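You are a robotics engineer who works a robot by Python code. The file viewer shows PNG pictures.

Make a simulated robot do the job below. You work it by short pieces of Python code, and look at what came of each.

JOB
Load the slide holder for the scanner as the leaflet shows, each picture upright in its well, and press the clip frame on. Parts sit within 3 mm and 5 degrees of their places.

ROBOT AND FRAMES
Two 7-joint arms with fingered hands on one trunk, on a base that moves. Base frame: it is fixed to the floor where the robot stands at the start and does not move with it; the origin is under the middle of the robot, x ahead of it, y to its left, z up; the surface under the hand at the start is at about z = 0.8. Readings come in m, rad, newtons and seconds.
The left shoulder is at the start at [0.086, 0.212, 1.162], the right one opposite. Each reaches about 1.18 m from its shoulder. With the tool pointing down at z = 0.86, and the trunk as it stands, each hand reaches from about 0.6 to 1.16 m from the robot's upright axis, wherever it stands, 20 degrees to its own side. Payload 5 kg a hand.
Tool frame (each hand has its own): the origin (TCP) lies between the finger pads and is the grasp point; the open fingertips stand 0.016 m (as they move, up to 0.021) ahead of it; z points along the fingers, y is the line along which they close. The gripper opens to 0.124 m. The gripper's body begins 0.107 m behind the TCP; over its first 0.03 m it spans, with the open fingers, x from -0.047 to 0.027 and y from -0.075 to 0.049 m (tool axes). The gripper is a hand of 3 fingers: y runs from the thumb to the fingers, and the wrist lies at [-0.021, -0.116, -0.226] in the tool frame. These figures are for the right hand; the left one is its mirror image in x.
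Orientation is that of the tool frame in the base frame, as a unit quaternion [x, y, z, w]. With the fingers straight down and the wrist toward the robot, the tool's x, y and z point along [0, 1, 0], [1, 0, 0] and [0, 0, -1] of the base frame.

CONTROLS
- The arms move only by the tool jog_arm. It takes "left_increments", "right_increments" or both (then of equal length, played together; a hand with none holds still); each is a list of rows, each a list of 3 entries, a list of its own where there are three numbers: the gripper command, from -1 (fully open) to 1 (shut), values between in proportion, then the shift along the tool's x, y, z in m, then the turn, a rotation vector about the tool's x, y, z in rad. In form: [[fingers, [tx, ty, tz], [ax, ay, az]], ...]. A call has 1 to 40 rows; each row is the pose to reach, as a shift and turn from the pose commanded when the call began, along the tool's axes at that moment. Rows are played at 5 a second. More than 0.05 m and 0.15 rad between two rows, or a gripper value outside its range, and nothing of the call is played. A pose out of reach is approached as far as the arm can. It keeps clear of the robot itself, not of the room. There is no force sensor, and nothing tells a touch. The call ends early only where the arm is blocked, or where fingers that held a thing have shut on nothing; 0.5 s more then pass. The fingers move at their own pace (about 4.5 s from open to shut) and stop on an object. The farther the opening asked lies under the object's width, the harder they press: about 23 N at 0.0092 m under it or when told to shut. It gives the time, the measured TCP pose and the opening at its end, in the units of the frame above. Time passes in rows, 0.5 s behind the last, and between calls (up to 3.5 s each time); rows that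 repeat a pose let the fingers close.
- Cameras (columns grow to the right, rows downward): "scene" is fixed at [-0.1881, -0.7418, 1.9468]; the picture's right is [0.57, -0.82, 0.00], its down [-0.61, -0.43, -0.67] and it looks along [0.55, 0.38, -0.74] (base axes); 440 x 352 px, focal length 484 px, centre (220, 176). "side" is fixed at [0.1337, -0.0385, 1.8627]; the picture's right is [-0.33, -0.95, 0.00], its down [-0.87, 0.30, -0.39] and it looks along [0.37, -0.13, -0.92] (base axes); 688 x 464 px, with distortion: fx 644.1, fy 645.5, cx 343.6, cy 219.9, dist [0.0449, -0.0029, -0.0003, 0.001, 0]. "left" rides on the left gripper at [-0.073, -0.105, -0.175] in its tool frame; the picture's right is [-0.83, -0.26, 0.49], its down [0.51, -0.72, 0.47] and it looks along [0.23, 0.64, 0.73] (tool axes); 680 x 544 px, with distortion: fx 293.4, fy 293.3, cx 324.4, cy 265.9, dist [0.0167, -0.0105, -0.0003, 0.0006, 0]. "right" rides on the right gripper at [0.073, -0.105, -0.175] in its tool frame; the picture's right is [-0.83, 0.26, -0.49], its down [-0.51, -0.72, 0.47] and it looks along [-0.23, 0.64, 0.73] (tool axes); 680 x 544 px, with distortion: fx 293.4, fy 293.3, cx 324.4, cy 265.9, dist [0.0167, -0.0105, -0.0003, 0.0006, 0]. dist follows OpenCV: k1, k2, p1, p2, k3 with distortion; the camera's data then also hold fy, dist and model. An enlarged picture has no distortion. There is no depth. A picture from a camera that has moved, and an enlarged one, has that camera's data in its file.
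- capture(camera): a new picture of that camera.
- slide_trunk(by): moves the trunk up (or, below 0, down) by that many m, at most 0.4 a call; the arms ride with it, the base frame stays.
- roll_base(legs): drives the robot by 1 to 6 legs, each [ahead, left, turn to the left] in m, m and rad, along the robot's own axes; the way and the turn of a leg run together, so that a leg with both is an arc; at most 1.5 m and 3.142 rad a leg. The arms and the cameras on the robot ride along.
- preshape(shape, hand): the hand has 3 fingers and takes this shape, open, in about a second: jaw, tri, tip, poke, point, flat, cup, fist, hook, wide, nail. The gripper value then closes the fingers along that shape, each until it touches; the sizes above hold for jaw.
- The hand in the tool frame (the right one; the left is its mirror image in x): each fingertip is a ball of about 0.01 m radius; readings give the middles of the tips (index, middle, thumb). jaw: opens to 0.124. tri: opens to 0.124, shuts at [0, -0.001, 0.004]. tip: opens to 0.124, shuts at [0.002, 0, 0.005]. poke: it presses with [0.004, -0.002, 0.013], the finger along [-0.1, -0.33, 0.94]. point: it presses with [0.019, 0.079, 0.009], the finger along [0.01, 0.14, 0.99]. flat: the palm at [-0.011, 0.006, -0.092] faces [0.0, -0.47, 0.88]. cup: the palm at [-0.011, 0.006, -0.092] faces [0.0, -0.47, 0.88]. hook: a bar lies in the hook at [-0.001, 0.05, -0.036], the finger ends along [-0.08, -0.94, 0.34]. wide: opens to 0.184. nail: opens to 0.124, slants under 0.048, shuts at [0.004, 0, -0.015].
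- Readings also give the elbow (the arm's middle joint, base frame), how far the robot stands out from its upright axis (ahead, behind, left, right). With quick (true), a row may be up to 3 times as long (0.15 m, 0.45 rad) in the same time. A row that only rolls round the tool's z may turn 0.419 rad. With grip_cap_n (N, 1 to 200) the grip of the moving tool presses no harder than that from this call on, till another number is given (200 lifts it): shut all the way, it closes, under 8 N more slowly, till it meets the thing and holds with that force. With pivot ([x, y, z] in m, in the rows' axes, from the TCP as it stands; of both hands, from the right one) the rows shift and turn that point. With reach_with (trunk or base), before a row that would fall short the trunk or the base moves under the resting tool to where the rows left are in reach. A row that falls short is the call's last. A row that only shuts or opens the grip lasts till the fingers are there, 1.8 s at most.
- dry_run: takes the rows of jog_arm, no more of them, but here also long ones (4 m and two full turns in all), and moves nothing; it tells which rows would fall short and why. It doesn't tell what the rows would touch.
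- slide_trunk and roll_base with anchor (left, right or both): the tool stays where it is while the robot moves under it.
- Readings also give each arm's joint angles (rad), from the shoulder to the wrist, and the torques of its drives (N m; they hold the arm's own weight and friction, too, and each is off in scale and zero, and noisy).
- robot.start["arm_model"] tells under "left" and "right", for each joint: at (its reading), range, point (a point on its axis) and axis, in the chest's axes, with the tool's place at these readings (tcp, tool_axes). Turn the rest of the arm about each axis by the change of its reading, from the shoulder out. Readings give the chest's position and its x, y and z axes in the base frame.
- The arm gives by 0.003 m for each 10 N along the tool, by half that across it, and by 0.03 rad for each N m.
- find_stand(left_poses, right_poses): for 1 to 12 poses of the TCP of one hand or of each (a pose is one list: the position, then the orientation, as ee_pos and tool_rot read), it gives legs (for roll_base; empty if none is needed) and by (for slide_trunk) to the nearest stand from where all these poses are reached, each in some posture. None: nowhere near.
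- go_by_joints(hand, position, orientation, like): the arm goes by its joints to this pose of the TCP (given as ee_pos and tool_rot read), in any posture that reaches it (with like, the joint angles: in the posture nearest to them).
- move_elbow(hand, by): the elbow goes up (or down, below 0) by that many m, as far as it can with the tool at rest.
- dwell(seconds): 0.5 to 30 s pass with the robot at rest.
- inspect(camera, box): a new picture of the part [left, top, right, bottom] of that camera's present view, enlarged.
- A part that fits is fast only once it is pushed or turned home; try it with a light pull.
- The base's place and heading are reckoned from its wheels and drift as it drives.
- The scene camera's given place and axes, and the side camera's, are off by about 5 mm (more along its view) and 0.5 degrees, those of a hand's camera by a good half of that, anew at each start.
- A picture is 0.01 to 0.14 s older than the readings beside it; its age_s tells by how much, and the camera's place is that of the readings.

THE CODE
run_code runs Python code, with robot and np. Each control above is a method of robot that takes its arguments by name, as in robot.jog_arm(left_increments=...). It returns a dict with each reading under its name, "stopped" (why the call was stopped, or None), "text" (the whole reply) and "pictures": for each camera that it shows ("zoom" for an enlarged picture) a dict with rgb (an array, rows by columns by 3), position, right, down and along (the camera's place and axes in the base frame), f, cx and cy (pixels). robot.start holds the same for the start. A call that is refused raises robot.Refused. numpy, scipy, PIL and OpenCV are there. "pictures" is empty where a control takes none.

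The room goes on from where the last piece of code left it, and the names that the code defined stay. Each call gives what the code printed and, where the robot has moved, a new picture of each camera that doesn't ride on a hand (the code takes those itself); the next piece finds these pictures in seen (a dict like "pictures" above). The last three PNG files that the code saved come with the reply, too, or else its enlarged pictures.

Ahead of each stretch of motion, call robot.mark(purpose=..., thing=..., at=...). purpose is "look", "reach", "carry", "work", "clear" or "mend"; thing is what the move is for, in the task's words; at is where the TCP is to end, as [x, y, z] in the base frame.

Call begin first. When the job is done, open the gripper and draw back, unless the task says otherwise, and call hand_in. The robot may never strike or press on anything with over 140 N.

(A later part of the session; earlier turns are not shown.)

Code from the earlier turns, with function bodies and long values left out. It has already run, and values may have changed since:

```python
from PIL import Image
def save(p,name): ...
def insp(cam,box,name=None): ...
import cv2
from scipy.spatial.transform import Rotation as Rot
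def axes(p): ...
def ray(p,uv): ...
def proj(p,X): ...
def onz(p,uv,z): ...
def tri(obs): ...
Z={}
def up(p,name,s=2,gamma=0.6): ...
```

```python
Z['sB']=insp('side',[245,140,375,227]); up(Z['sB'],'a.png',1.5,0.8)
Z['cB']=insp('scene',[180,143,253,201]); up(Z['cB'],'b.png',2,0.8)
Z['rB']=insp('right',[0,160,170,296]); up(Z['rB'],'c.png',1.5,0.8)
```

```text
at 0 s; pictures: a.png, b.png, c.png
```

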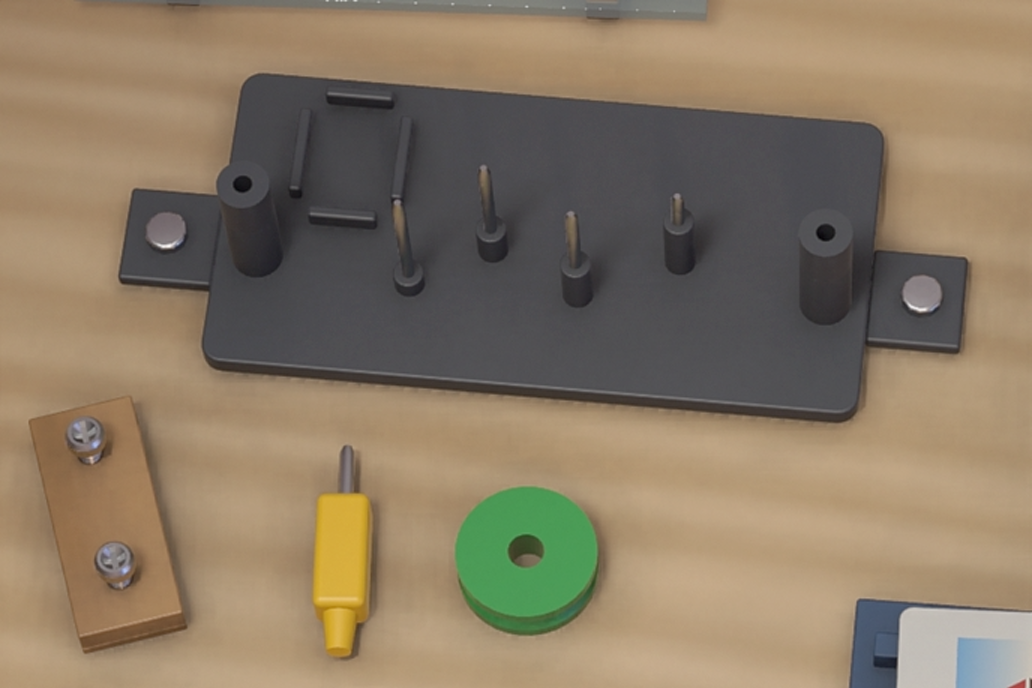

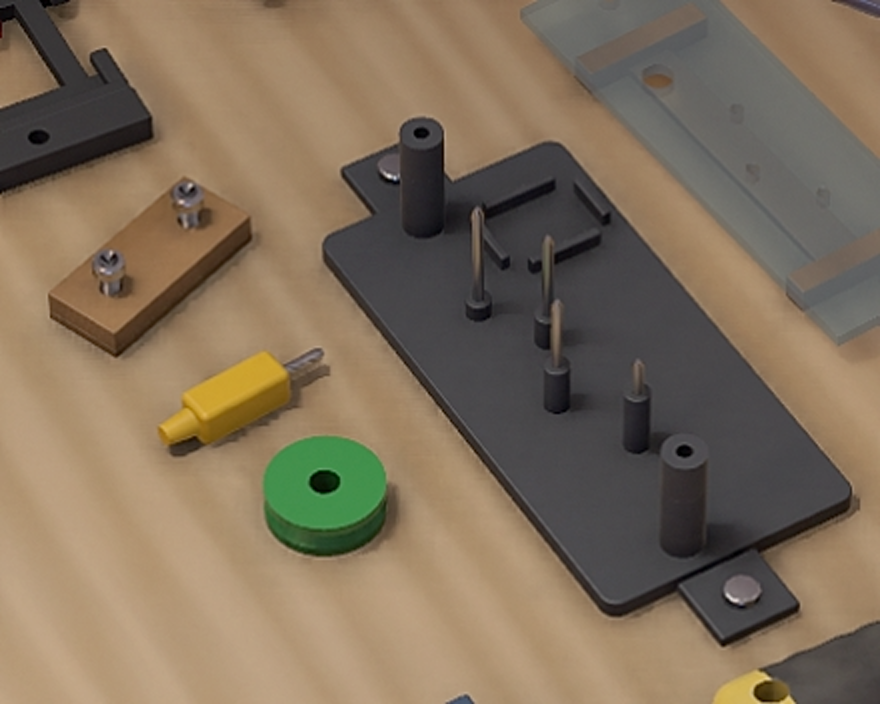

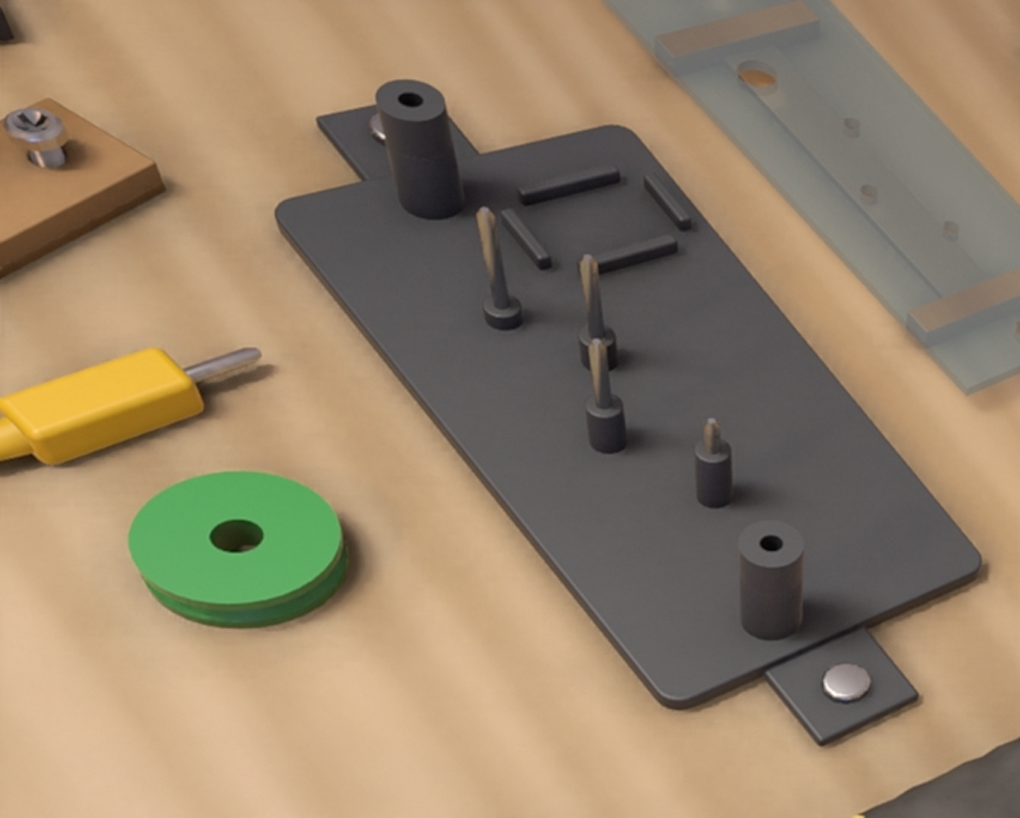

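```python
from scipy.optimize import least_squares
CAM={'s':'side','c':'scene','l':'left','r':'right'}
SC={k:(2 if k[0]=='c' else 1.5) for k in Z}; SC.update(sH=1,lH1=1,lH2=1)
OB={
'H_FL':dict(sH=(78,89),lH1=(70,118),cH=(356,116),lF=(173,631)),
'H_NL':dict(sH=(23,257),lH1=(63,373),cH=(161,181)),
'H_hL':dict(sH=(70,174),lH1=(94,243),cH=(266,160),lF=(199,766),cF=(24,317)),
'H_FR':dict(sH=(664,175),lH2=(528,126),cH=(634,538),lB=(283,399),cB=(152,116)),
'H_NR':dict(sH=(625,346),lH2=(605,461),cH=(428,613),lB=(376,806)),
'H_hR':dict(sH=(619,257),lH2=(519,285),cH=(521,560),lB=(273,591),cB=(38,137)),
'F_1fl':dict(sF=(164,224),lF=(130,336),cF=(331,166)),
'F_1fr':dict(sF=(363,236),lF=(296,315),cF=(400,242)),
'F_1nl':dict(sF=(129,384),lF=(137,475),cF=(221,210)),
'F_1nr':dict(sF=(331,396),lF=(312,459),cF=(289,288)),
'F_2fl':dict(sF=(429,240),lF=(355,307),cF=(426,270),rF=(125,106)),
'F_2fr':dict(sF=(629,252),lF=(541,283),cF=(497,349),rF=(215,208)),
'F_3fl':dict(sF=(696,256),lF=(607,274),cF=(525,379),rF=(246,243)),
'F_3fr':dict(sF=(896,268),lF=(816,247),cF=(599,461),rF=(334,347)),
'F_3nl':dict(sF=(667,416),lF=(636,427),cF=(411,426),rF=(80,256)),
'F_3nr':dict(sF=(870,428),lF=(858,406),cF=(484,510),rF=(173,366)),
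'P_L':dict(sB=(242,183),cB=(421,132),rB=(410,99),lB=(809,33),rF=(374,625)),
'P_R':dict(sB=(825,232),cB=(684,451),rB=(771,543)),
'G_':dict(sB=(526,551),cB=(324,481),rB=(236,536)),
'V_R':dict(sB=(922,293),cB=(742,589),rB=(847,681),cR1=(681,21)),
'W_1':dict(sB=(29,420),cB=(185,178),rB=(49,98),lB=(485,418)),
'W_2':dict(sB=(130,396),cB=(250,216),rB=(156,163),lB=(652,362)),
'W_3':dict(sB=(182,612),cB=(114,335),lB=(988,730)),
'W_4':dict(sB=(80,636),cB=(49,295),lB=(794,784)),
'S_b_tl':dict(sR1=(227,399),cR1=(290,244),rR1=(208,287)),
'S_b_tr':dict(sR1=(233,229),cR1=(414,182),rR1=(442,163)),
'S_b_br':dict(sR1=(355,234),cR1=(466,244),rR1=(525,257)),
'S_b_bl':dict(sR1=(350,404),cR1=(342,309),rR1=(297,389)),
'S_m_bl':dict(sR1=(733,302),cR1=(600,470),rR1=(728,600)),
'S_m_br':dict(sR1=(551,282),cR1=(525,366),rR1=(613,444)),
'S_m_tr':dict(sR1=(540,395),cR1=(440,406),rR1=(462,532)),
'S_m_tl':dict(sR1=(725,416),cR1=(514,512),rR1=(582,697)),
'S_t_br':dict(sR2=(188,248),cR2=(398,112),rR2=(526,394)),
'S_t_bl':dict(sR2=(373,272),cR2=(483,235),rR2=(632,544)),
'S_t_sun':dict(sR2=(338,358),cR2=(396,250),rR2=(527,610)),
'S_l_bl':dict(sR2=(596,263),cR2=(618,371),rR2=(792,687)),
'S_l_br':dict(sR2=(609,436),cR2=(486,453)),
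'S_l_tl':dict(sR2=(719,268),rR2=(871,776)),
'S_l_tr':dict(sR2=(734,442),cR2=(555,536)),
'S_l_sun':dict(sR2=(660.5,395),cR2=(550,469)),
'R_FL':dict(sR1=(120,185),cR1=(408,127),rR1=(448,57),sB=(857,599)),
'R_NL':dict(sR1=(96,466),cR1=(202,226),rR1=(55,240)),
'R_NR':dict(sR2=(856,526),cR2=(579,684)),
'R_FR':dict(sR2=(840,239),rR2=(984,803)),
'A_fl':dict(sR1=(139,223),rR1=(392,92)),
'A_fl2':dict(sR1=(137,251),rR1=(358,108)),
'A_nl':dict(sR1=(128,373),rR1=(181,191)),
'A_nl2':dict(sR1=(125,402),rR1=(141,210)),
}
def corr(p,c):
    q=dict(p); A=axes(p); U,_,Vt=np.linalg.svd(A); A=U@Vt
    q['position']=np.asarray(p['position'])+A@c[:3]
    B=A@Rot.from_rotvec(c[3:6]).as_matrix()
    q['right'],q['down'],q['along']=B.T
    return q
def uvz(k,uv): return (np.array(uv,float)+0.5)/SC[k]-0.5
names=list(OB); groups=['H','F','W','S','R','A','P']
X0=np.array([tri([(Z[k],uvz(k,uv)) for k,uv in OB[n].items()])[0] for n in names])
def unpack(x):
    C={k:x[6*i:6*i+6] for i,k in enumerate('sclr')}
    return C,x[24:24+len(groups)],x[24+len(groups):].reshape(-1,3)
def resid(x,det=False):
    C,gz,X=unpack(x); r=[]; D={}
    Q={k:corr(Z[k],C[k[0]]) for k in SC}
    for n,P in zip(names,X):
        for k,uv in OB[n].items():
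            e=proj(Q[k],P)[0]-uvz(k,uv); r+=list(e/0.7); D[n,k]=e
        if n[0] in groups: r.append((P[2]-gz[groups.index(n[0])])/0.0001)
    for k in 'sc': r+=list(C[k][:3]/[0.004,0.004,0.007])+list(C[k][3:]/0.006)
    for k in 'lr': r+=list(C[k][:3]/[0.0022,0.0022,0.004])+list(C[k][3:]/0.004)
    return D if det else np.array(r)
x0=np.r_[np.zeros(24),np.full(len(groups),0.81),X0.ravel()]
sol=least_squares(resid,x0,x_scale=0.001,loss='soft_l1',f_scale=2)
C,gz,X=unpack(sol.x); PT=dict(zip(names,X))
print(C); print(dict(zip(groups,gz)))
for n in names: print(n,PT[n])
D=resid(sol.x,True); print('rms',np.sqrt(np.mean([e@e for e in D.values()])),[(k,e) for k,e in D.items() if np.linalg.norm(e)>1.5])
cov=np.linalg.inv(sol.jac.T@sol.jac); print(np.sqrt(np.diag(cov))[:37])
```

```text
{'s': array([-0.0021, -0.0054,  0.0011,  0.0017, -0.0042,  0.0008]), 'c': array([-0.0001,  0.0008,  0.0001,  0.0012, -0.0062,  0.0046]), 'l': array([-0.    ,  0.0016, -0.0009,  0.0004, -0.0032,  0.0005]), 'r': array([ 0.0008,  0.0003,  0.    , -0.0006, -0.0002,  0.0025])}
{'H': np.float64(0.8112068197085136), 'F': np.float64(0.8132161269854686), 'W': np.float64(0.8108208724883045), 'S': np.float64(0.8165317146146135), 'R': np.float64(0.8051674143619719), 'A': np.float64(0.8122190857920086), 'P': np.float64(0.8420957333751338)}
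H_FL [0.7751 0.1616 0.8112]
H_NL [0.7208 0.1908 0.8112]
H_hL [0.7448 0.1703 0.8112]
H_FR [ 0.6814 -0.0127  0.8112]
H_NR [0.6273 0.0162 0.8112]
H_hR [0.6574 0.008  0.8112]
F_1fl [0.8482 0.1369 0.8132]
F_1fr [0.8317 0.0982 0.8132]
F_1nl [0.8133 0.1517 0.8132]
F_1nr [0.7967 0.1128 0.8132]
F_2fl [0.8263 0.0852 0.8132]
F_2fr [0.8098 0.0464 0.8132]
F_3fl [0.8044 0.0333 0.8132]
F_3fr [ 0.7879 -0.0053  0.8132]
F_3nl [0.7696 0.0481 0.8132]
F_3nr [0.753  0.0094 0.8133]
P_L [ 0.6937 -0.0952  0.8421]
P_R [ 0.6391 -0.2155  0.8421]
G_ [ 0.5995 -0.1306  0.8125]
V_R [ 0.6337 -0.2375  0.8079]
W_1 [ 0.6682 -0.0337  0.8108]
W_2 [ 0.6666 -0.0572  0.8108]
W_3 [ 0.6111 -0.0534  0.8108]
W_4 [ 0.6129 -0.0299  0.8108]
S_b_tl [ 0.5129 -0.2015  0.8165]
S_b_tr [ 0.5463 -0.2148  0.8165]
S_b_br [ 0.5375 -0.2369  0.8165]
S_b_bl [ 0.504  -0.2236  0.8165]
S_m_bl [ 0.4997 -0.3019  0.8165]
S_m_br [ 0.5152 -0.2697  0.8165]
S_m_tr [ 0.4938 -0.2594  0.8165]
S_m_tl [ 0.4782 -0.2917  0.8165]
S_t_br [ 0.4509 -0.4204  0.8165]
S_t_bl [ 0.4347 -0.4524  0.8165]
S_t_sun [ 0.4206 -0.4384  0.8165]
S_l_bl [ 0.4223 -0.4941  0.8165]
S_l_br [ 0.389  -0.4808  0.8165]
S_l_tl [ 0.4136 -0.5161  0.8165]
S_l_tr [ 0.3802 -0.5029  0.8165]
S_l_sun [ 0.3934 -0.4939  0.8165]
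R_FL [ 0.567  -0.1984  0.8052]
R_NL [ 0.5122 -0.1744  0.8052]
R_NR [ 0.3594 -0.5224  0.8052]
R_FR [ 0.4143 -0.5465  0.8052]
A_fl [ 0.5551 -0.1982  0.8122]
A_fl2 [ 0.5499 -0.196   0.8122]
A_nl [ 0.5256 -0.1855  0.8122]
A_nl2 [ 0.5204 -0.1832  0.8122]
rms 0.6435743105880659 [(('H_FR', 'sH'), array([-1.6823,  0.0589])), (('H_NR', 'sH'), array([-5.6124, -0.0711]))]
[0.0022 0.0026 0.0033 0.0023 0.0018 0.002  0.0028 0.0026 0.0049 0.0017 0.002  0.0024 0.0018 0.0018 0.0028 0.0027 0.0032 0.0024 0.0017 0.0016 0.0026
 0.002  0.0024 0.0019 0.0036 0.0036 0.0036 0.0035 0.0036 0.0035 0.0034 0.0031 0.0025 0.0036 0.0029 0.0026 0.0036]
at 0 s; pictures: none, as the robot has not moved
```

```python
del OB['H_NR']['sH']
def rect(p,o,ang,w,h,z,res=0.0002,gamma=0.6,grid=0.01):
    # image right = u axis (angle ang), image up = v axis
    u=np.array([np.cos(ang),np.sin(ang),0]); v=np.array([-np.sin(ang),np.cos(ang),0])
    W=int(round(w/res));H=int(round(h/res))
    a=(np.arange(W)-W/2)*res; b=-(np.arange(H)-H/2)*res
    A,B=np.meshgrid(a,b)
    P=np.array([o[0],o[1],z])+A.reshape(-1,1)*u+B.reshape(-1,1)*v
    uv=proj(p,P).reshape(H,W,2).astype(np.float32)
    im=cv2.remap(np.asarray(p['rgb']).astype(np.uint8),uv[...,0],uv[...,1],cv2.INTER_CUBIC)
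    im=((im/255.)**gamma*255).astype(np.uint8)
    if grid:
        n=int(round(grid/res))
        for i in range(-60,61):
            for j in range(-60,61):
                x=W//2+i*n;y=H//2+j*n
                if 0<=x<W and 0<=y<H: cv2.circle(im,(x,y),1,(0,255,0) if (i or j) else (255,0,0),-1)
    return im
Hc=(PT['H_hL']+PT['H_hR'])/2; d=PT['H_hR']-PT['H_hL']; Ha=np.arctan2(d[1],d[0]); print(Hc,np.degrees(Ha),np.linalg.norm(d))
print(np.mean([PT[k] for k in ['H_FL','H_NL','H_FR','H_NR']],0))
Q={k:corr(Z[k],C[k[0]]) for k in Z}
ims=[rect(Q['sH'],Hc,Ha,0.21,0.075,0.8112),np.maximum(rect(Q['lH1'],Hc,Ha,0.21,0.075,0.8112),rect(Q['lH2'],Hc,Ha,0.21,0.075,0.8112)),rect(Q['cH'],Hc,Ha,0.21,0.075,0.8112)]
Image.fromarray(np.vstack(ims)).save('a.png')
Z['sLh']=insp('side',[0,70,160,177]); up(Z['sLh'],'b.png',1.5,0.8)
Z['cLh']=insp('scene',[100,5,190,77]); up(Z['cLh'],'c.png',2,0.8)
```

```text
[0.7011 0.0892 0.8112] -118.31862960863765 0.1843898010266541
[0.7011 0.089  0.8112]
at 0 s; pictures: a.png, b.png, c.png
```

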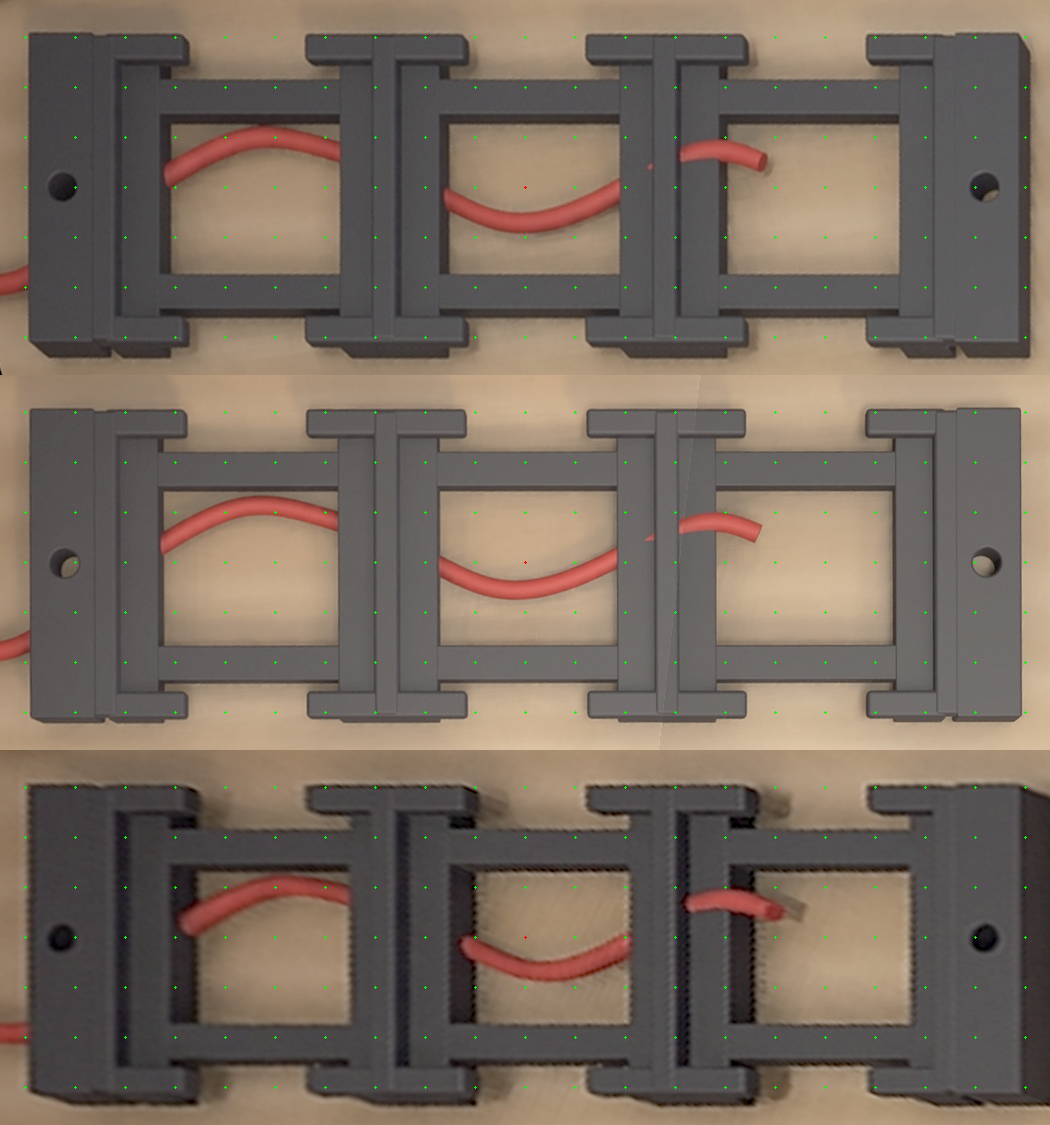

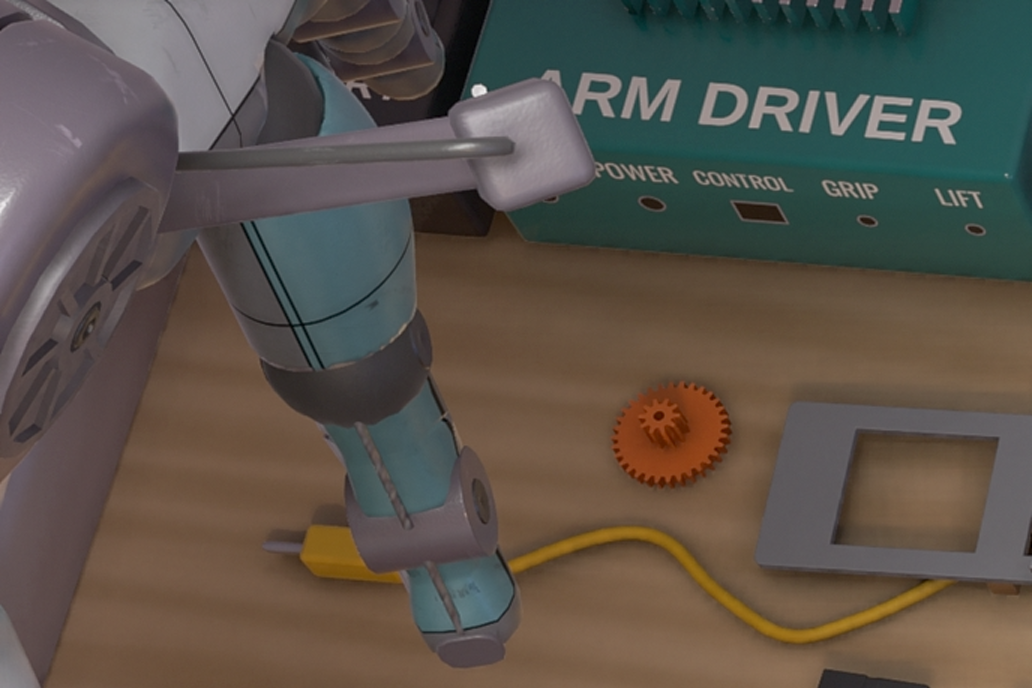

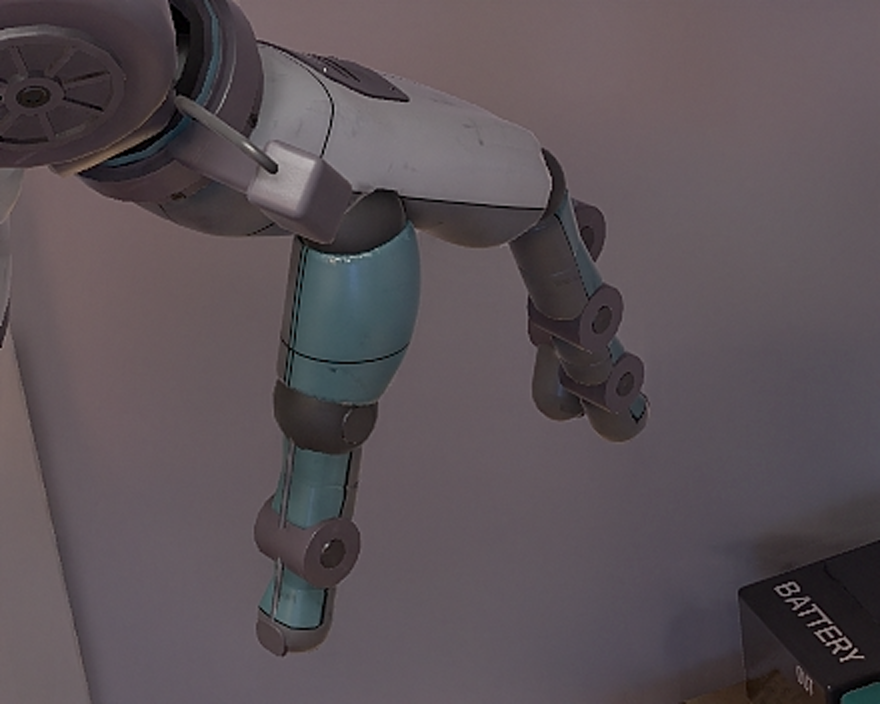

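```python
def Ry(yaw):
    c,s=np.cos(yaw),np.sin(yaw)
    return np.array([[-s,c,0],[c,s,0],[0,0,-1.]]).T
st=robot.start
CMD={h:(np.array(st[h+'_ee_pos'],float),Rot.from_quat(st[h+'_tool_rot']).as_matrix()) for h in ('left','right')}
print(st['left_ee_pos'],st['left_tool_rot'],st['right_tool_rot'])
def torows(h,poses):
    p0,R0=CMD[h]
    return [[float(g),(R0.T@(np.asarray(p)-p0)).tolist(),Rot.from_matrix(R0.T@R).as_rotvec().tolist()] for g,p,R in poses]
def slide_pose(k):
    tl,tr,br,bl=[PT['S_%s_%s'%(k,c)] for c in ('tl','tr','br','bl')]
    c=(tl+tr+br+bl)/4; u=(tr-tl+br-bl); v=(tl-bl+tr-br)
    w=v+np.array([-u[1],u[0],0])
    return c,np.degrees(np.arctan2(w[1],w[0])),np.linalg.norm(u)/2,np.linalg.norm(v)/2
for k in 'bml': print(k,slide_pose(k))
hu=np.array([np.cos(Ha),np.sin(Ha),0]); W=[Hc+hu*0.056*i for i in (-1,0,1)]; print(W)
def dry(h,wps):
    rows=torows(h,[(0,p,Ry(np.radians(y))) for p,y in wps])
    r=robot.dry_run(**{h+'_increments':rows}); print(h,r['text'])
B,M,L=[slide_pose(k)[0] for k in 'bml']
def at(p,z): return np.array([p[0],p[1],z])
print('right boat -112'); dry('right',[(at(B,.87),-112),(at(B,.822),-112)])
print('right boat 68'); dry('right',[(at(B,.87),68),(at(B,.822),68)])
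print('right boat 248'); dry('right',[(at(B,.9),124),(at(B,.87),248),(at(B,.822),248)])
print('right L 68'); dry('right',[(at(L,.87),68),(at(L,.822),68)])
print('right L -112'); dry('right',[(at(L,.87),-112),(at(L,.822),-112)])
print('right M -26'); dry('right',[(at(M,.87),-26),(at(M,.822),-26)])
print('right M 154'); dry('right',[(at(M,.87),154),(at(M,.822),154)])
print('left boat'); dry('left',[(at(B,.87),-112),(at(B,.822),-112),(at(B,.87),-112),(at(W[0],.87),-208),(at(W[0],.816),-208)])
Z['cLf']=insp('scene',[130,15,185,59]); up(Z['cLf'],'a.png',2,0.6)
p=insp('right',[300,190,415,282]); up(p,'b.png',1.5,0.6)
p=insp('side',[450,40,565,117]); up(p,'c.png',1.5,0.6)
```

```text
[0.717, 0.1744, 1.0913] [0.708, 0.707, 0.0, 0.0] [0.707, 0.707, 0.001, 0.0]
b (array([ 0.5252, -0.2192,  0.8165]), np.float64(68.23659920279262), np.float64(0.03597782611206447), np.float64(0.02380084005815349))
m (array([ 0.4967, -0.2807,  0.8165]), np.float64(154.31401284046385), np.float64(0.035839231580705), np.float64(0.023758550274028418))
l (array([ 0.4013, -0.4985,  0.8165]), np.float64(-111.66919183876594), np.float64(0.03587967067177096), np.float64(0.023787728671201023))
[array([0.7277, 0.1385, 0.8112]), array([0.7011, 0.0892, 0.8112]), array([0.6745, 0.0399, 0.8112])]
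right boat -112
right right hand would fall short: row 1, 2 (row 1: joint 2, 7 at its end (1 is at the shoulder); short by 0.049 m and 0.332 rad; another posture of the arm reaches the last pose; with reach_with the robot looks for a place from which the rows are in reach)
right fingertips at the last pose, as now bent (base frame): [[0.507, -0.289, 0.818], [0.484, -0.281, 0.817], [0.552, -0.153, 0.82]]
right boat 68
right every row is in reach
right fingertips at the last pose, as now bent (base frame): [[0.544, -0.151, 0.818], [0.567, -0.159, 0.817], [0.498, -0.287, 0.82]]
right boat 248
right right hand would fall short: row 2, 3 (row 2: joint 4 at its end (1 is at the shoulder); short by 0.017 m and 2.356 rad; another posture of the arm reaches the last pose; with reach_with the robot looks for a place from which the rows are in reach)
right fingertips at the last pose, as now bent (base frame): [[0.507, -0.289, 0.818], [0.484, -0.281, 0.817], [0.552, -0.153, 0.82]]
right L 68
right every row is in reach
right fingertips at the last pose, as now bent (base frame): [[0.42, -0.43, 0.818], [0.443, -0.439, 0.817], [0.375, -0.566, 0.82]]
right L -112
right right hand would fall short: row 1 (row 1: joint 4 at its end (1 is at the shoulder); short by 0.138 m and 1.047 rad; another posture of the arm reaches the last pose; with reach_with the robot looks for a place from which the rows are in reach)
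right fingertips at the last pose, as now bent (base frame): [[0.383, -0.569, 0.818], [0.36, -0.56, 0.817], [0.428, -0.433, 0.82]]
right M -26
right right hand would fall short: row 1, 2 (row 1: joint 4 at its end (1 is at the shoulder); short by 0.134 m and 0.244 rad; the last pose is in reach with the trunk moved by 0.1 m; with reach_with the robot looks for a place from which the rows are in reach)
right fingertips at the last pose, as now bent (base frame): [[0.565, -0.305, 0.818], [0.555, -0.328, 0.817], [0.432, -0.25, 0.82]]
right M 154
right every row is in reach
right fingertips at the last pose, as now bent (base frame): [[0.429, -0.259, 0.818], [0.439, -0.236, 0.817], [0.562, -0.313, 0.82]]
left boat
left left hand would fall short: row 4, 5 (row 4: joint 3, 7 at its end (1 is at the shoulder); short by 0.048 m and 0.559 rad; another posture of the arm reaches the last pose; with reach_with the robot looks for a place from which the rows are in reach)
left fingertips at the last pose, as now bent (base frame): [[0.669, 0.18, 0.812], [0.656, 0.158, 0.811], [0.791, 0.105, 0.814]]
at 0 s; pictures: scene, side, a.png, b.png, c.png
```

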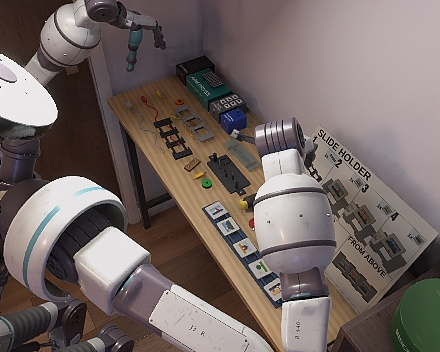

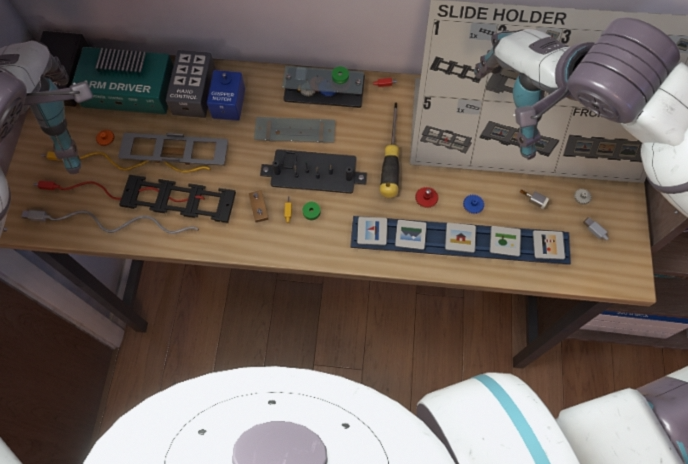

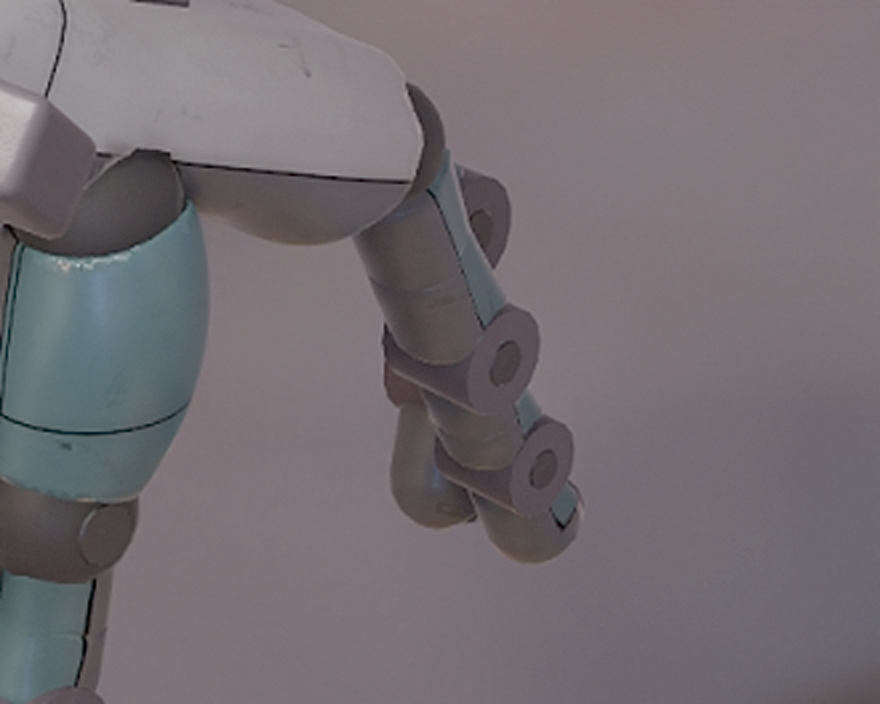

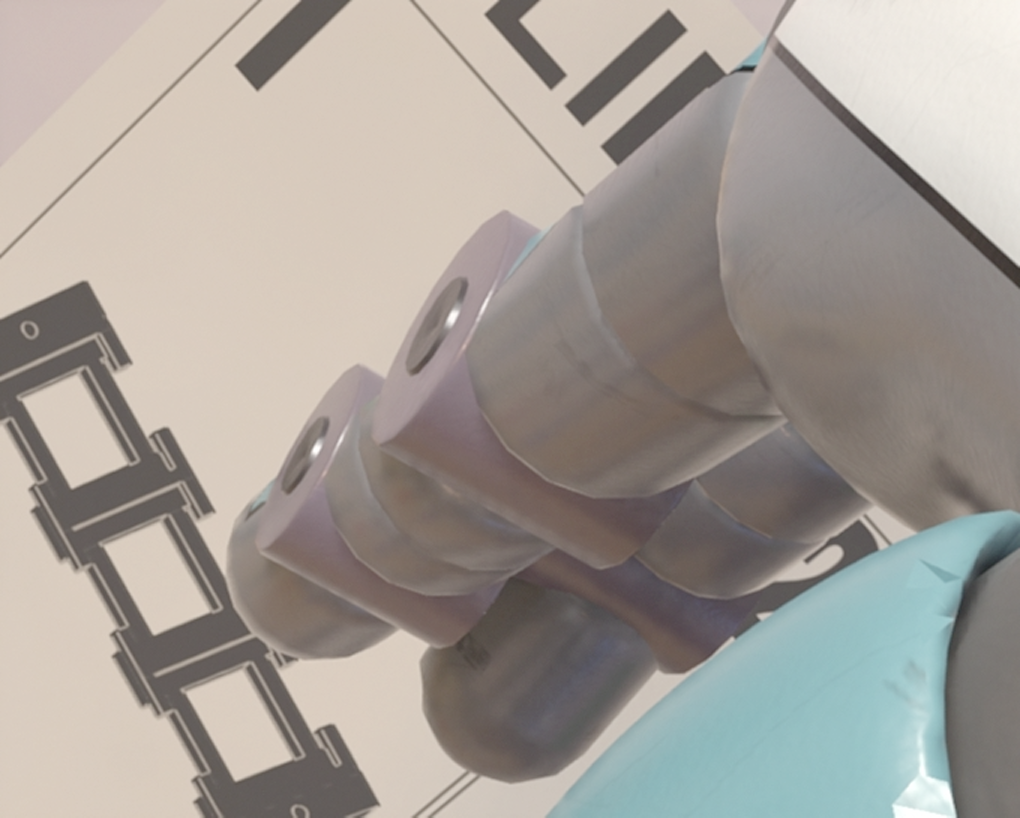

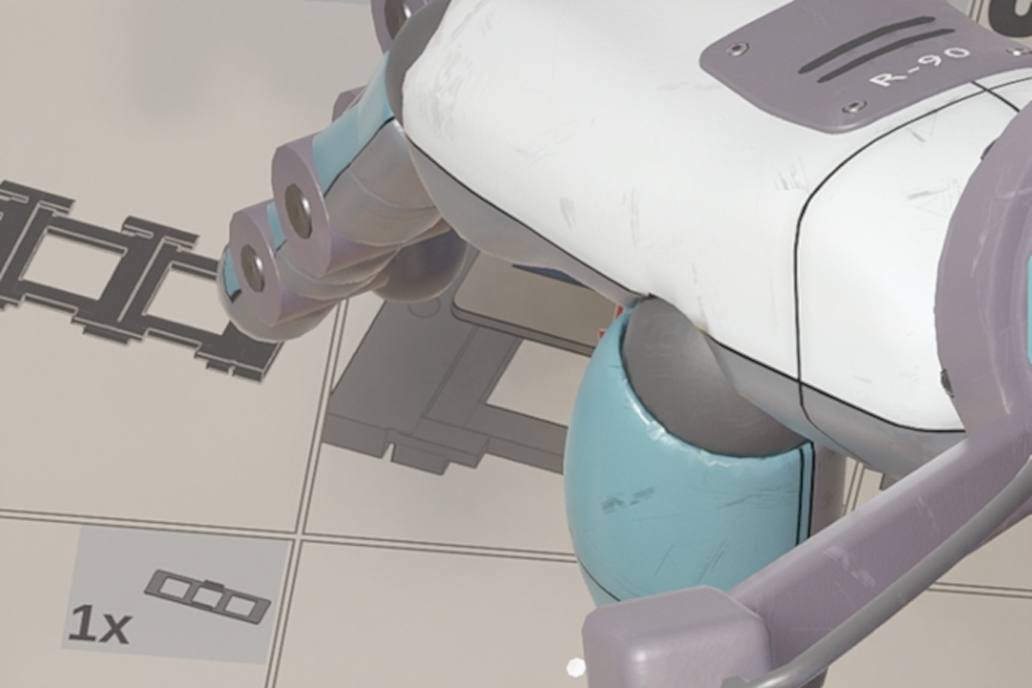

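```python
def pose(r,h): return np.array(r[h+'_ee_pos'],float),Rot.from_quat(r[h+'_tool_rot']).as_matrix()
def tips(r,h):
    p,R=pose(r,h); return p+np.array(r[h+'_fingertips'])@R.T
def ball(q,c,rad,n=72):
    d=c-q['position']; L=np.linalg.norm(d); d=d/L
    a=np.cross(d,q['down']); a/=np.linalg.norm(a); b=np.cross(d,a)
    t=np.linspace(0,2*np.pi,n,endpoint=False)
    return proj(q,c+rad/np.sqrt(1-(rad/L)**2)*(np.cos(t)[:,None]*a+np.sin(t)[:,None]*b))
def show(p,name,pts=(),s=1.5,gamma=0.7,ret=False):
    im=((np.asarray(p['rgb'])/255.)**gamma*255).astype(np.uint8)
    im=cv2.resize(im,None,fx=s,fy=s,interpolation=cv2.INTER_CUBIC)
    cols=[(255,0,0),(0,255,0),(255,255,0),(0,255,255),(255,0,255)]
    for i,P in enumerate(pts):
        for u in np.atleast_2d(P):
            u=(u+0.5)*s-0.5
            if np.all(np.abs(u)<5000): cv2.circle(im,(int(round(u[0]*16)),int(round(u[1]*16))),14,cols[i%5],-1,cv2.LINE_AA,4)
    if ret: return im
    Image.fromarray(im).save(name)
def zoomat(cam,X,w,full=None):
    full=full or robot.capture(camera=cam)['pictures'][cam]
    Hh,Ww=full['rgb'].shape[:2]; h=w*Hh/Ww
    u=proj(full,X)[0]; x0=min(max(u[0]-w/2,0),Ww-w); y0=min(max(u[1]-h/2,0),Hh-h)
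    return insp(cam,[int(x0),int(y0),int(x0+w),int(y0+h)])
ims=[]
for h,cam,i,w in [('left','scene',0,40),('left','scene',2,40),('left','left',0,115),('left','left',2,115),('right','right',0,115),('right','right',2,115),('right','side',0,60),('right','side',2,60),('left','side',2,60)]:
    T=tips(st,h); p=zoomat(cam,T[i],w); k={v:k for k,v in CAM.items()}[cam]; q=corr(p,C[k]); Z[k+'T'+h[0]+str(i)]=p
    im=show(p,None,[ball(q,T[0],.009),ball(q,T[1],.009),ball(q,T[2],.0105)],s=1,ret=True)
    ims.append(cv2.resize(im,(500,int(500*im.shape[0]/im.shape[1]))))
Image.fromarray(np.vstack([np.hstack(ims[0:2]),np.hstack(ims[2:4])])).save('a.png')
Image.fromarray(np.vstack([np.hstack(ims[4:6]),np.hstack(ims[6:8]),np.hstack([ims[8],ims[8]*0])])).save('b.png')
```

```text
at 0 s; pictures: a.png, b.png
```

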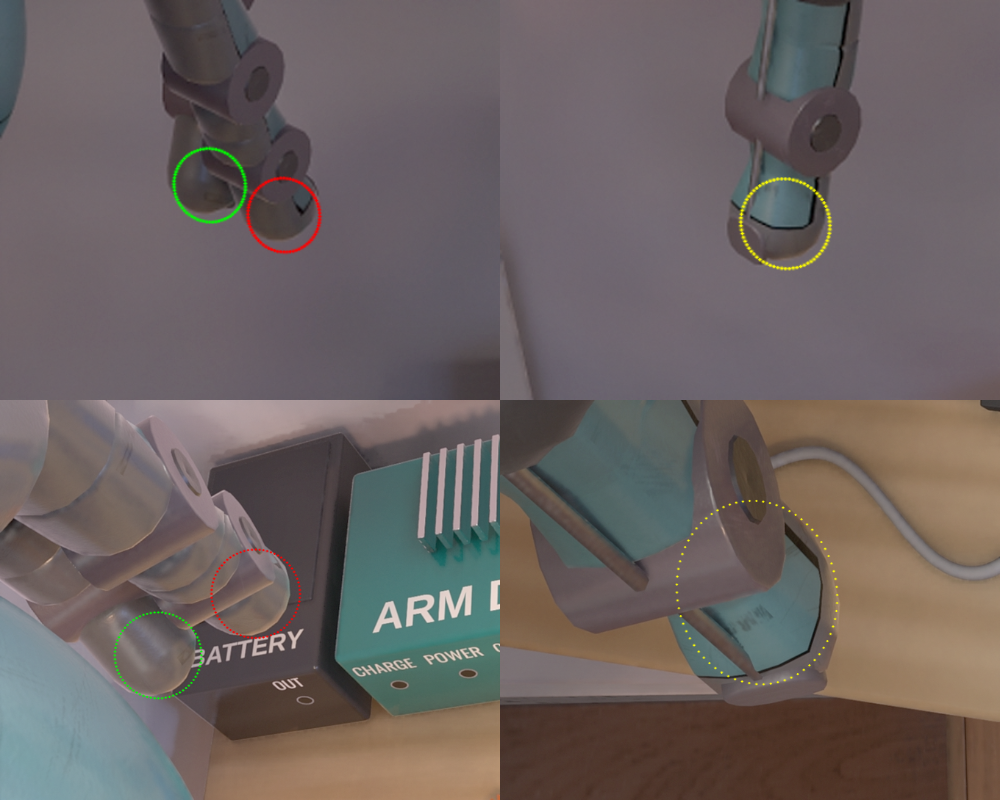

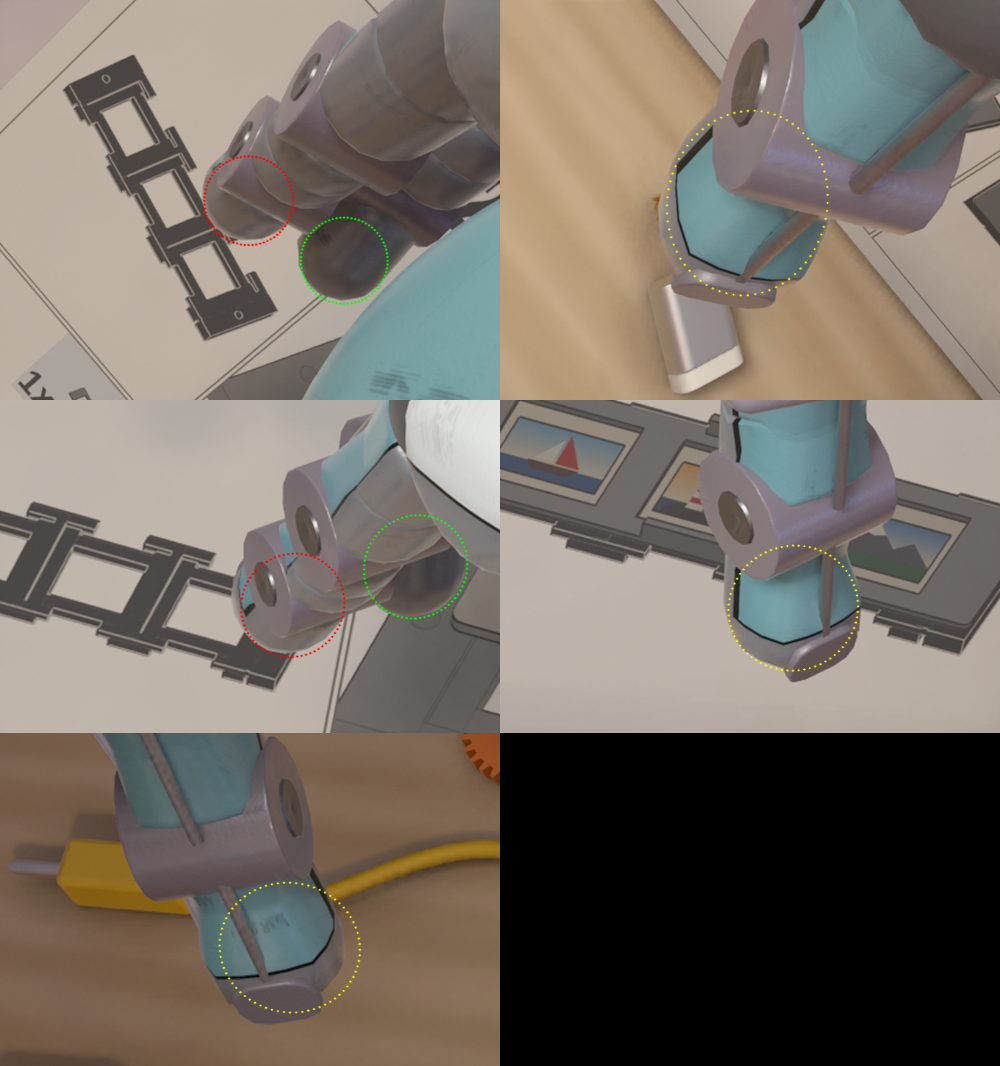

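```python
AM=robot.start['arm_model']
def chest(r): return np.array(r['chest position'],float),np.array(r['chest axes'],float).T
def fk(h,q,ch):
    m=AM[h]; R=np.eye(3); t=np.zeros(3); P=[];A=[]
    for i in range(7):
        p=np.array(m['point'][i]); a=np.array(m['axis'][i]); a=a/np.linalg.norm(a)
        P.append(R@p+t); A.append(R@a)
        th=q[i]-m['at'][i]; K=np.array([[0,-a[2],a[1]],[a[2],0,-a[0]],[-a[1],a[0],0]])
        Ri=np.eye(3)+np.sin(th)*K+(1-np.cos(th))*K@K
        t=t+R@(p-Ri@p); R=R@Ri
    cp,cR=ch
    return cp+cR@(R@np.array(m['tcp'])+t), cR@R@np.array(m['tool_axes']).T, cp+np.array(P)@cR.T, np.array(A)@cR.T
CH=chest(st)
for h in ('left','right'):
    p,R,P,A=fk(h,st[h+'_joint angles'],CH); print(h,p,R.round(3).tolist(),P[3],P[5])
def ik(h,p,R,q0,ch,n=60,mid=0.0):
    q=np.array(q0,float); lo,hi=np.array(AM[h]['range']).T
    for it in range(n):
        x,Rx,P,A=fk(h,q,ch); e=np.r_[p-x,0.3*Rot.from_matrix(R@Rx.T).as_rotvec()]
        J=np.vstack([np.cross(A,x-P).T,0.3*A.T])
        Ji=J.T@np.linalg.inv(J@J.T+1e-5*np.eye(6))
        g=np.clip(0.4-(q-lo),0,None)-np.clip(0.4-(hi-q),0,None)
        dq=Ji@e+mid*(np.eye(7)-Ji@J)@g
        m=np.abs(dq).max()
        if m>0.3: dq*=0.3/m
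        q=np.clip(q+dq,lo,hi)
        if m<1e-3: break
    x,Rx,P,A=fk(h,q,ch); e=np.r_[p-x,0.3*Rot.from_matrix(R@Rx.T).as_rotvec()]
    return q,np.linalg.norm(e),P
rng=np.random.default_rng(0)
def sols(h,p,yaw,ch=CH,n=14):
    lo,hi=np.array(AM[h]['range']).T; out=[]
    for i in range(n):
        q,e,P=ik(h,p,Ry(np.radians(yaw)),rng.uniform(lo,hi) if i else st[h+'_joint angles'],ch,n=40,mid=0.3)
        if e<2e-3 and not any(np.abs(q-o[0]).max()<0.5 for o in out): out.append((q,P[3]))
    for q,E in out: print('   ',q.round(2),'elbow',E.round(2),'margin %.2f'%np.minimum(q-lo,hi-q).min())
for h,nm,p,y in [('left','B',B,-112),('left','W0',W[0],152),('left','M',M,154),('left','W2',W[2],-28),('left','L',L,-112),('right','B',B,-112),('right','B',B,68),('right','W0',W[0],-28),('right','L',L,68),('right','W1',W[1],152),('right','M',M,154),('right','W2',W[2],-28)]:
    print(h,nm,y); sols(h,at(p,.82),y)
```

```text
left [0.7164 0.1752 1.092 ] [[-0.001, 1.0, -0.002], [1.0, 0.001, 0.001], [0.001, -0.002, -1.0]] [0.4556 0.4703 1.0012] [0.6008 0.1963 1.3176]
right [ 0.5473 -0.4233  1.0689] [[-0.001, 1.0, 0.001], [1.0, 0.001, -0.001], [-0.001, 0.001, -1.0]] [ 0.1097 -0.6876  1.1107] [ 0.4314 -0.4445  1.2945]
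left B -112
    [ 1.43  0.18 -1.05  1.84  1.29 -1.49 -0.56] elbow [0.46 0.27 0.87] margin 0.52
    [ 2.72 -0.13 -2.5   1.84 -2.61 -0.37 -1.98] elbow [0.49 0.13 1.4 ] margin 0.07
    [ 2.48  0.11 -2.21  1.84  2.45 -0.4  -0.95] elbow [0.54 0.24 1.3 ] margin 0.36
left W0 152
    [ 2.27  0.39 -2.05  1.37  2.04 -1.78 -2.75] elbow [0.54 0.37 1.21] margin 0.23
left M 154
    [ 2.07 -0.2  -1.75  1.34 -1.03  1.7   1.08] elbow [0.55 0.08 1.13] margin 0.20
left W2 -28
    [ 1.26  0.59 -0.79  2.1   0.66 -1.49  0.53] elbow [0.37 0.46 0.86] margin 0.41
    [-0.82  2.42  1.07  2.1  -2.3   0.84 -1.9 ] elbow [0.46 0.5  1.22] margin 0.14
    [ 1.96  0.8  -1.64  2.1  -2.31  1.06 -2.14] elbow [0.44 0.53 1.1 ] margin 0.41
    [ 2.36  0.7  -2.12  2.1   0.83 -0.82  1.27] elbow [0.46 0.5  1.23] margin 0.41
    [-0.74  2.46  0.97  2.1   0.83 -0.79  1.31] elbow [0.47 0.49 1.25] margin 0.11
    [ 1.75  0.79 -1.4   2.1   0.81 -1.18  0.88] elbow [0.42 0.53 1.03] margin 0.41
    [ 2.41  0.68 -2.18  2.1  -2.31  0.78 -1.83] elbow [0.47 0.49 1.25] margin 0.39
left L -112
    [ 1.69 -0.3  -1.45  1.48  1.28 -1.15 -0.27] elbow [0.49 0.04 0.97] margin 0.10
right B -112
    [ 2.26  0.74 -2.01  2.18 -1.54  1.86  0.25] elbow [ 0.46 -0.51  1.2 ] margin 0.15
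right B 68
    [ 0.87  1.1  -0.41  2.28  1.41 -1.2  -0.37] elbow [ 0.19 -0.63  0.96] margin 0.23
    [-0.42  1.94  0.58  2.28  1.67 -0.48 -0.34] elbow [ 0.26 -0.65  1.25] margin 0.23
    [-0.15  2.36  0.11  2.28  0.01  0.09  1.47] elbow [ 0.34 -0.55  1.4 ] margin 0.21
    [-0.14  2.42  0.07  2.28 -2.5  -0.11 -2.28] elbow [ 0.35 -0.53  1.41] margin 0.15
    [-0.22  2.13  0.29  2.28 -1.28  0.27  2.68] elbow [ 0.3  -0.61  1.32] margin 0.23
    [ 1.77  1.34 -1.47  2.28 -1.61  0.81  2.82] elbow [ 0.22 -0.67  1.12] margin 0.19
    [-0.14  2.46  0.05  2.28  0.92  0.14  0.6 ] elbow [ 0.35 -0.51  1.42] margin 0.11
right W0 -28
    [ 1.1  -0.28 -0.59  1.69 -0.53 -1.93  0.87] elbow [ 0.34 -0.06  0.79] margin 0.08
    [ 2.15  0.16 -1.83  1.69 -2.16  1.62 -1.06] elbow [ 0.56 -0.25  1.16] margin 0.39
    [ 1.06 -0.33 -0.55  1.69  2.54  1.9  -2.33] elbow [ 0.33 -0.04  0.79] margin 0.07
right L 68
    [ 0.01  0.88  0.76  2.13  1.69 -1.61 -1.03] elbow [-0.04 -0.6   0.91] margin 0.39
    [ 2.42  0.07  2.04  2.13 -1.68 -1.64  2.99] elbow [ 0.55 -0.28  1.28] margin 0.01
    [ 1.96  1.91 -1.72  2.13  2.09 -0.97 -1.25] elbow [-0.04 -0.67  1.18] margin 0.39
    [ 2.57  2.   -2.13  2.13  1.91 -1.2  -1.13] elbow [-0.06 -0.66  1.07] margin 0.39
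    [ 0.34  2.27 -0.76  2.13  0.23  0.59  0.77] elbow [ 0.17 -0.59  1.44] margin 0.30
    [ 0.01  0.88  0.76  2.13 -1.45  1.62  2.11] elbow [-0.04 -0.6   0.91] margin 0.39
right W1 152
    [ 1.84  0.25 -1.35  1.27 -1.24  1.67  1.52] elbow [ 0.54 -0.29  1.04] margin 0.34
    [ 1.79  0.23 -1.27  1.27  1.83 -1.72 -1.6 ] elbow [ 0.53 -0.29  1.01] margin 0.28
    [ 2.15  0.24 -1.86  1.27 -0.82  1.4   1.36] elbow [ 0.56 -0.29  1.16] margin 0.61
right M 154
    [ 1.57  1.11 -1.15  2.03  1.94 -1.74 -1.76] elbow [ 0.3  -0.63  1.05] margin 0.27
    [ 2.4   1.07 -2.17  2.03 -0.97  1.38  1.19] elbow [ 0.34 -0.62  1.21] margin 0.39
    [-0.78  2.06  1.02  2.03 -0.99  1.4   1.2 ] elbow [ 0.33 -0.62  1.2 ] margin 0.38
    [ 1.41  1.07 -0.95  2.03 -1.24  1.82  1.41] elbow [ 0.29 -0.62  1.01] margin 0.18
    [-0.57  2.14  0.75  2.03  2.25 -1.28 -2.02] elbow [ 0.35 -0.6   1.26] margin 0.43
right W2 -28
    [ 1.71  0.39 -1.38  1.97  0.59 -1.96  1.82] elbow [ 0.5  -0.36  0.98] margin 0.04
    [ 2.45  0.23 -2.18  1.97 -2.02  1.37 -0.82] elbow [ 0.54 -0.29  1.29] margin 0.39
    [ 0.92 -0.25 -0.47  1.97 -0.63 -1.94  0.64] elbow [ 0.28 -0.08  0.74] margin 0.07
    [ 1.91  0.4  -1.58  1.97 -2.39  1.85 -1.16] elbow [ 0.53 -0.37  1.06] margin 0.16
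at 0 s; pictures: none, as the robot has not moved
```

```python
def torows(h,poses):
    p0,R0=CMD[h]; rows=[]; prev=np.zeros(3)
    for g,p,R in poses:
        v=Rot.from_matrix(R0.T@R).as_rotvec(); n=np.linalg.norm(v)
        if n>1e-6:
            v=min([v,v*(1-2*np.pi/n)],key=lambda w:np.linalg.norm(w-prev))
        prev=v
        rows.append([float(g),(R0.T@(np.asarray(p)-p0)).tolist(),v.tolist()])
    return rows
def dry(h,wps):
    rows=torows(h,[(0,p,Ry(np.radians(y))) for p,y in wps])
    r=robot.dry_run(**{h+'_increments':rows}); print(h,r['text'].split('\n')[0]); return r
r=dry('left',[(at(B,.87),-112),(at(B,.82),-112),(at(B,.88),-112),(at((B+W[0])/2,.9),-160),(at(W[0],.87),-208),(at(W[0],.815),-208),(at(W[0],.815),-212)])
print(r.keys())
dry('right',[(at(B,.95),124),(at(B,.87),248),(at(B,.82),248),(at(B,.88),248),(at(W[0],.87),152),(at(W[0],.815),152)])
dry('right',[(at(L,.87),68),(at(L,.82),68),(at(L,.88),68),(at(W[1],.87),152),(at(W[1],.815),152),(at(W[1],.88),152),(at(M,.88),154),(at(M,.82),154),(at(M,.88),154),(at((M+W[2])/2,.9),63),(at(W[2],.87),-28),(at(W[2],.815),-28),(at(W[2],.87),-28),([0.80,0.073,0.87],-23),([0.80,0.073,0.82],-23)])
dry('left',[(at(M,.95),-112),(at(M,.87),-206),(at(M,.82),-206),(at(M,.88),-206),(at((M+W[2])/2,.9),-117),(at(W[2],.87),-28),(at(W[2],.815),-28),([0.80,0.073,0.87],-23),([0.80,0.073,0.82],-23)])
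S0=corr(robot.start['pictures']['side'],C['s'])
print('back edge',onz(S0,[(230,60),(400,72)],0.802),'front edge',onz(S0,[(0,247),(654,302)],0.802),'leaflet bottom',onz(S0,[(413,163),(640,180)],0.802))
```

```text
left every row is in reach
dict_keys(['stopped', 'text', 'every row is in reach', 'left fingertips at the last pose, as now bent (base frame)', 'pictures'])
right every row is in reach
right every row is in reach
left every row is in reach
back edge [[ 0.9667 -0.0781  0.802 ]
 [ 0.8292 -0.3881  0.802 ]] front edge [[ 0.7133  0.4032  0.802 ]
 [ 0.2552 -0.6234  0.802 ]] leaflet bottom [[ 0.6324 -0.339   0.802 ]
 [ 0.4648 -0.7139  0.802 ]]
at 0 s; pictures: scene, side
```

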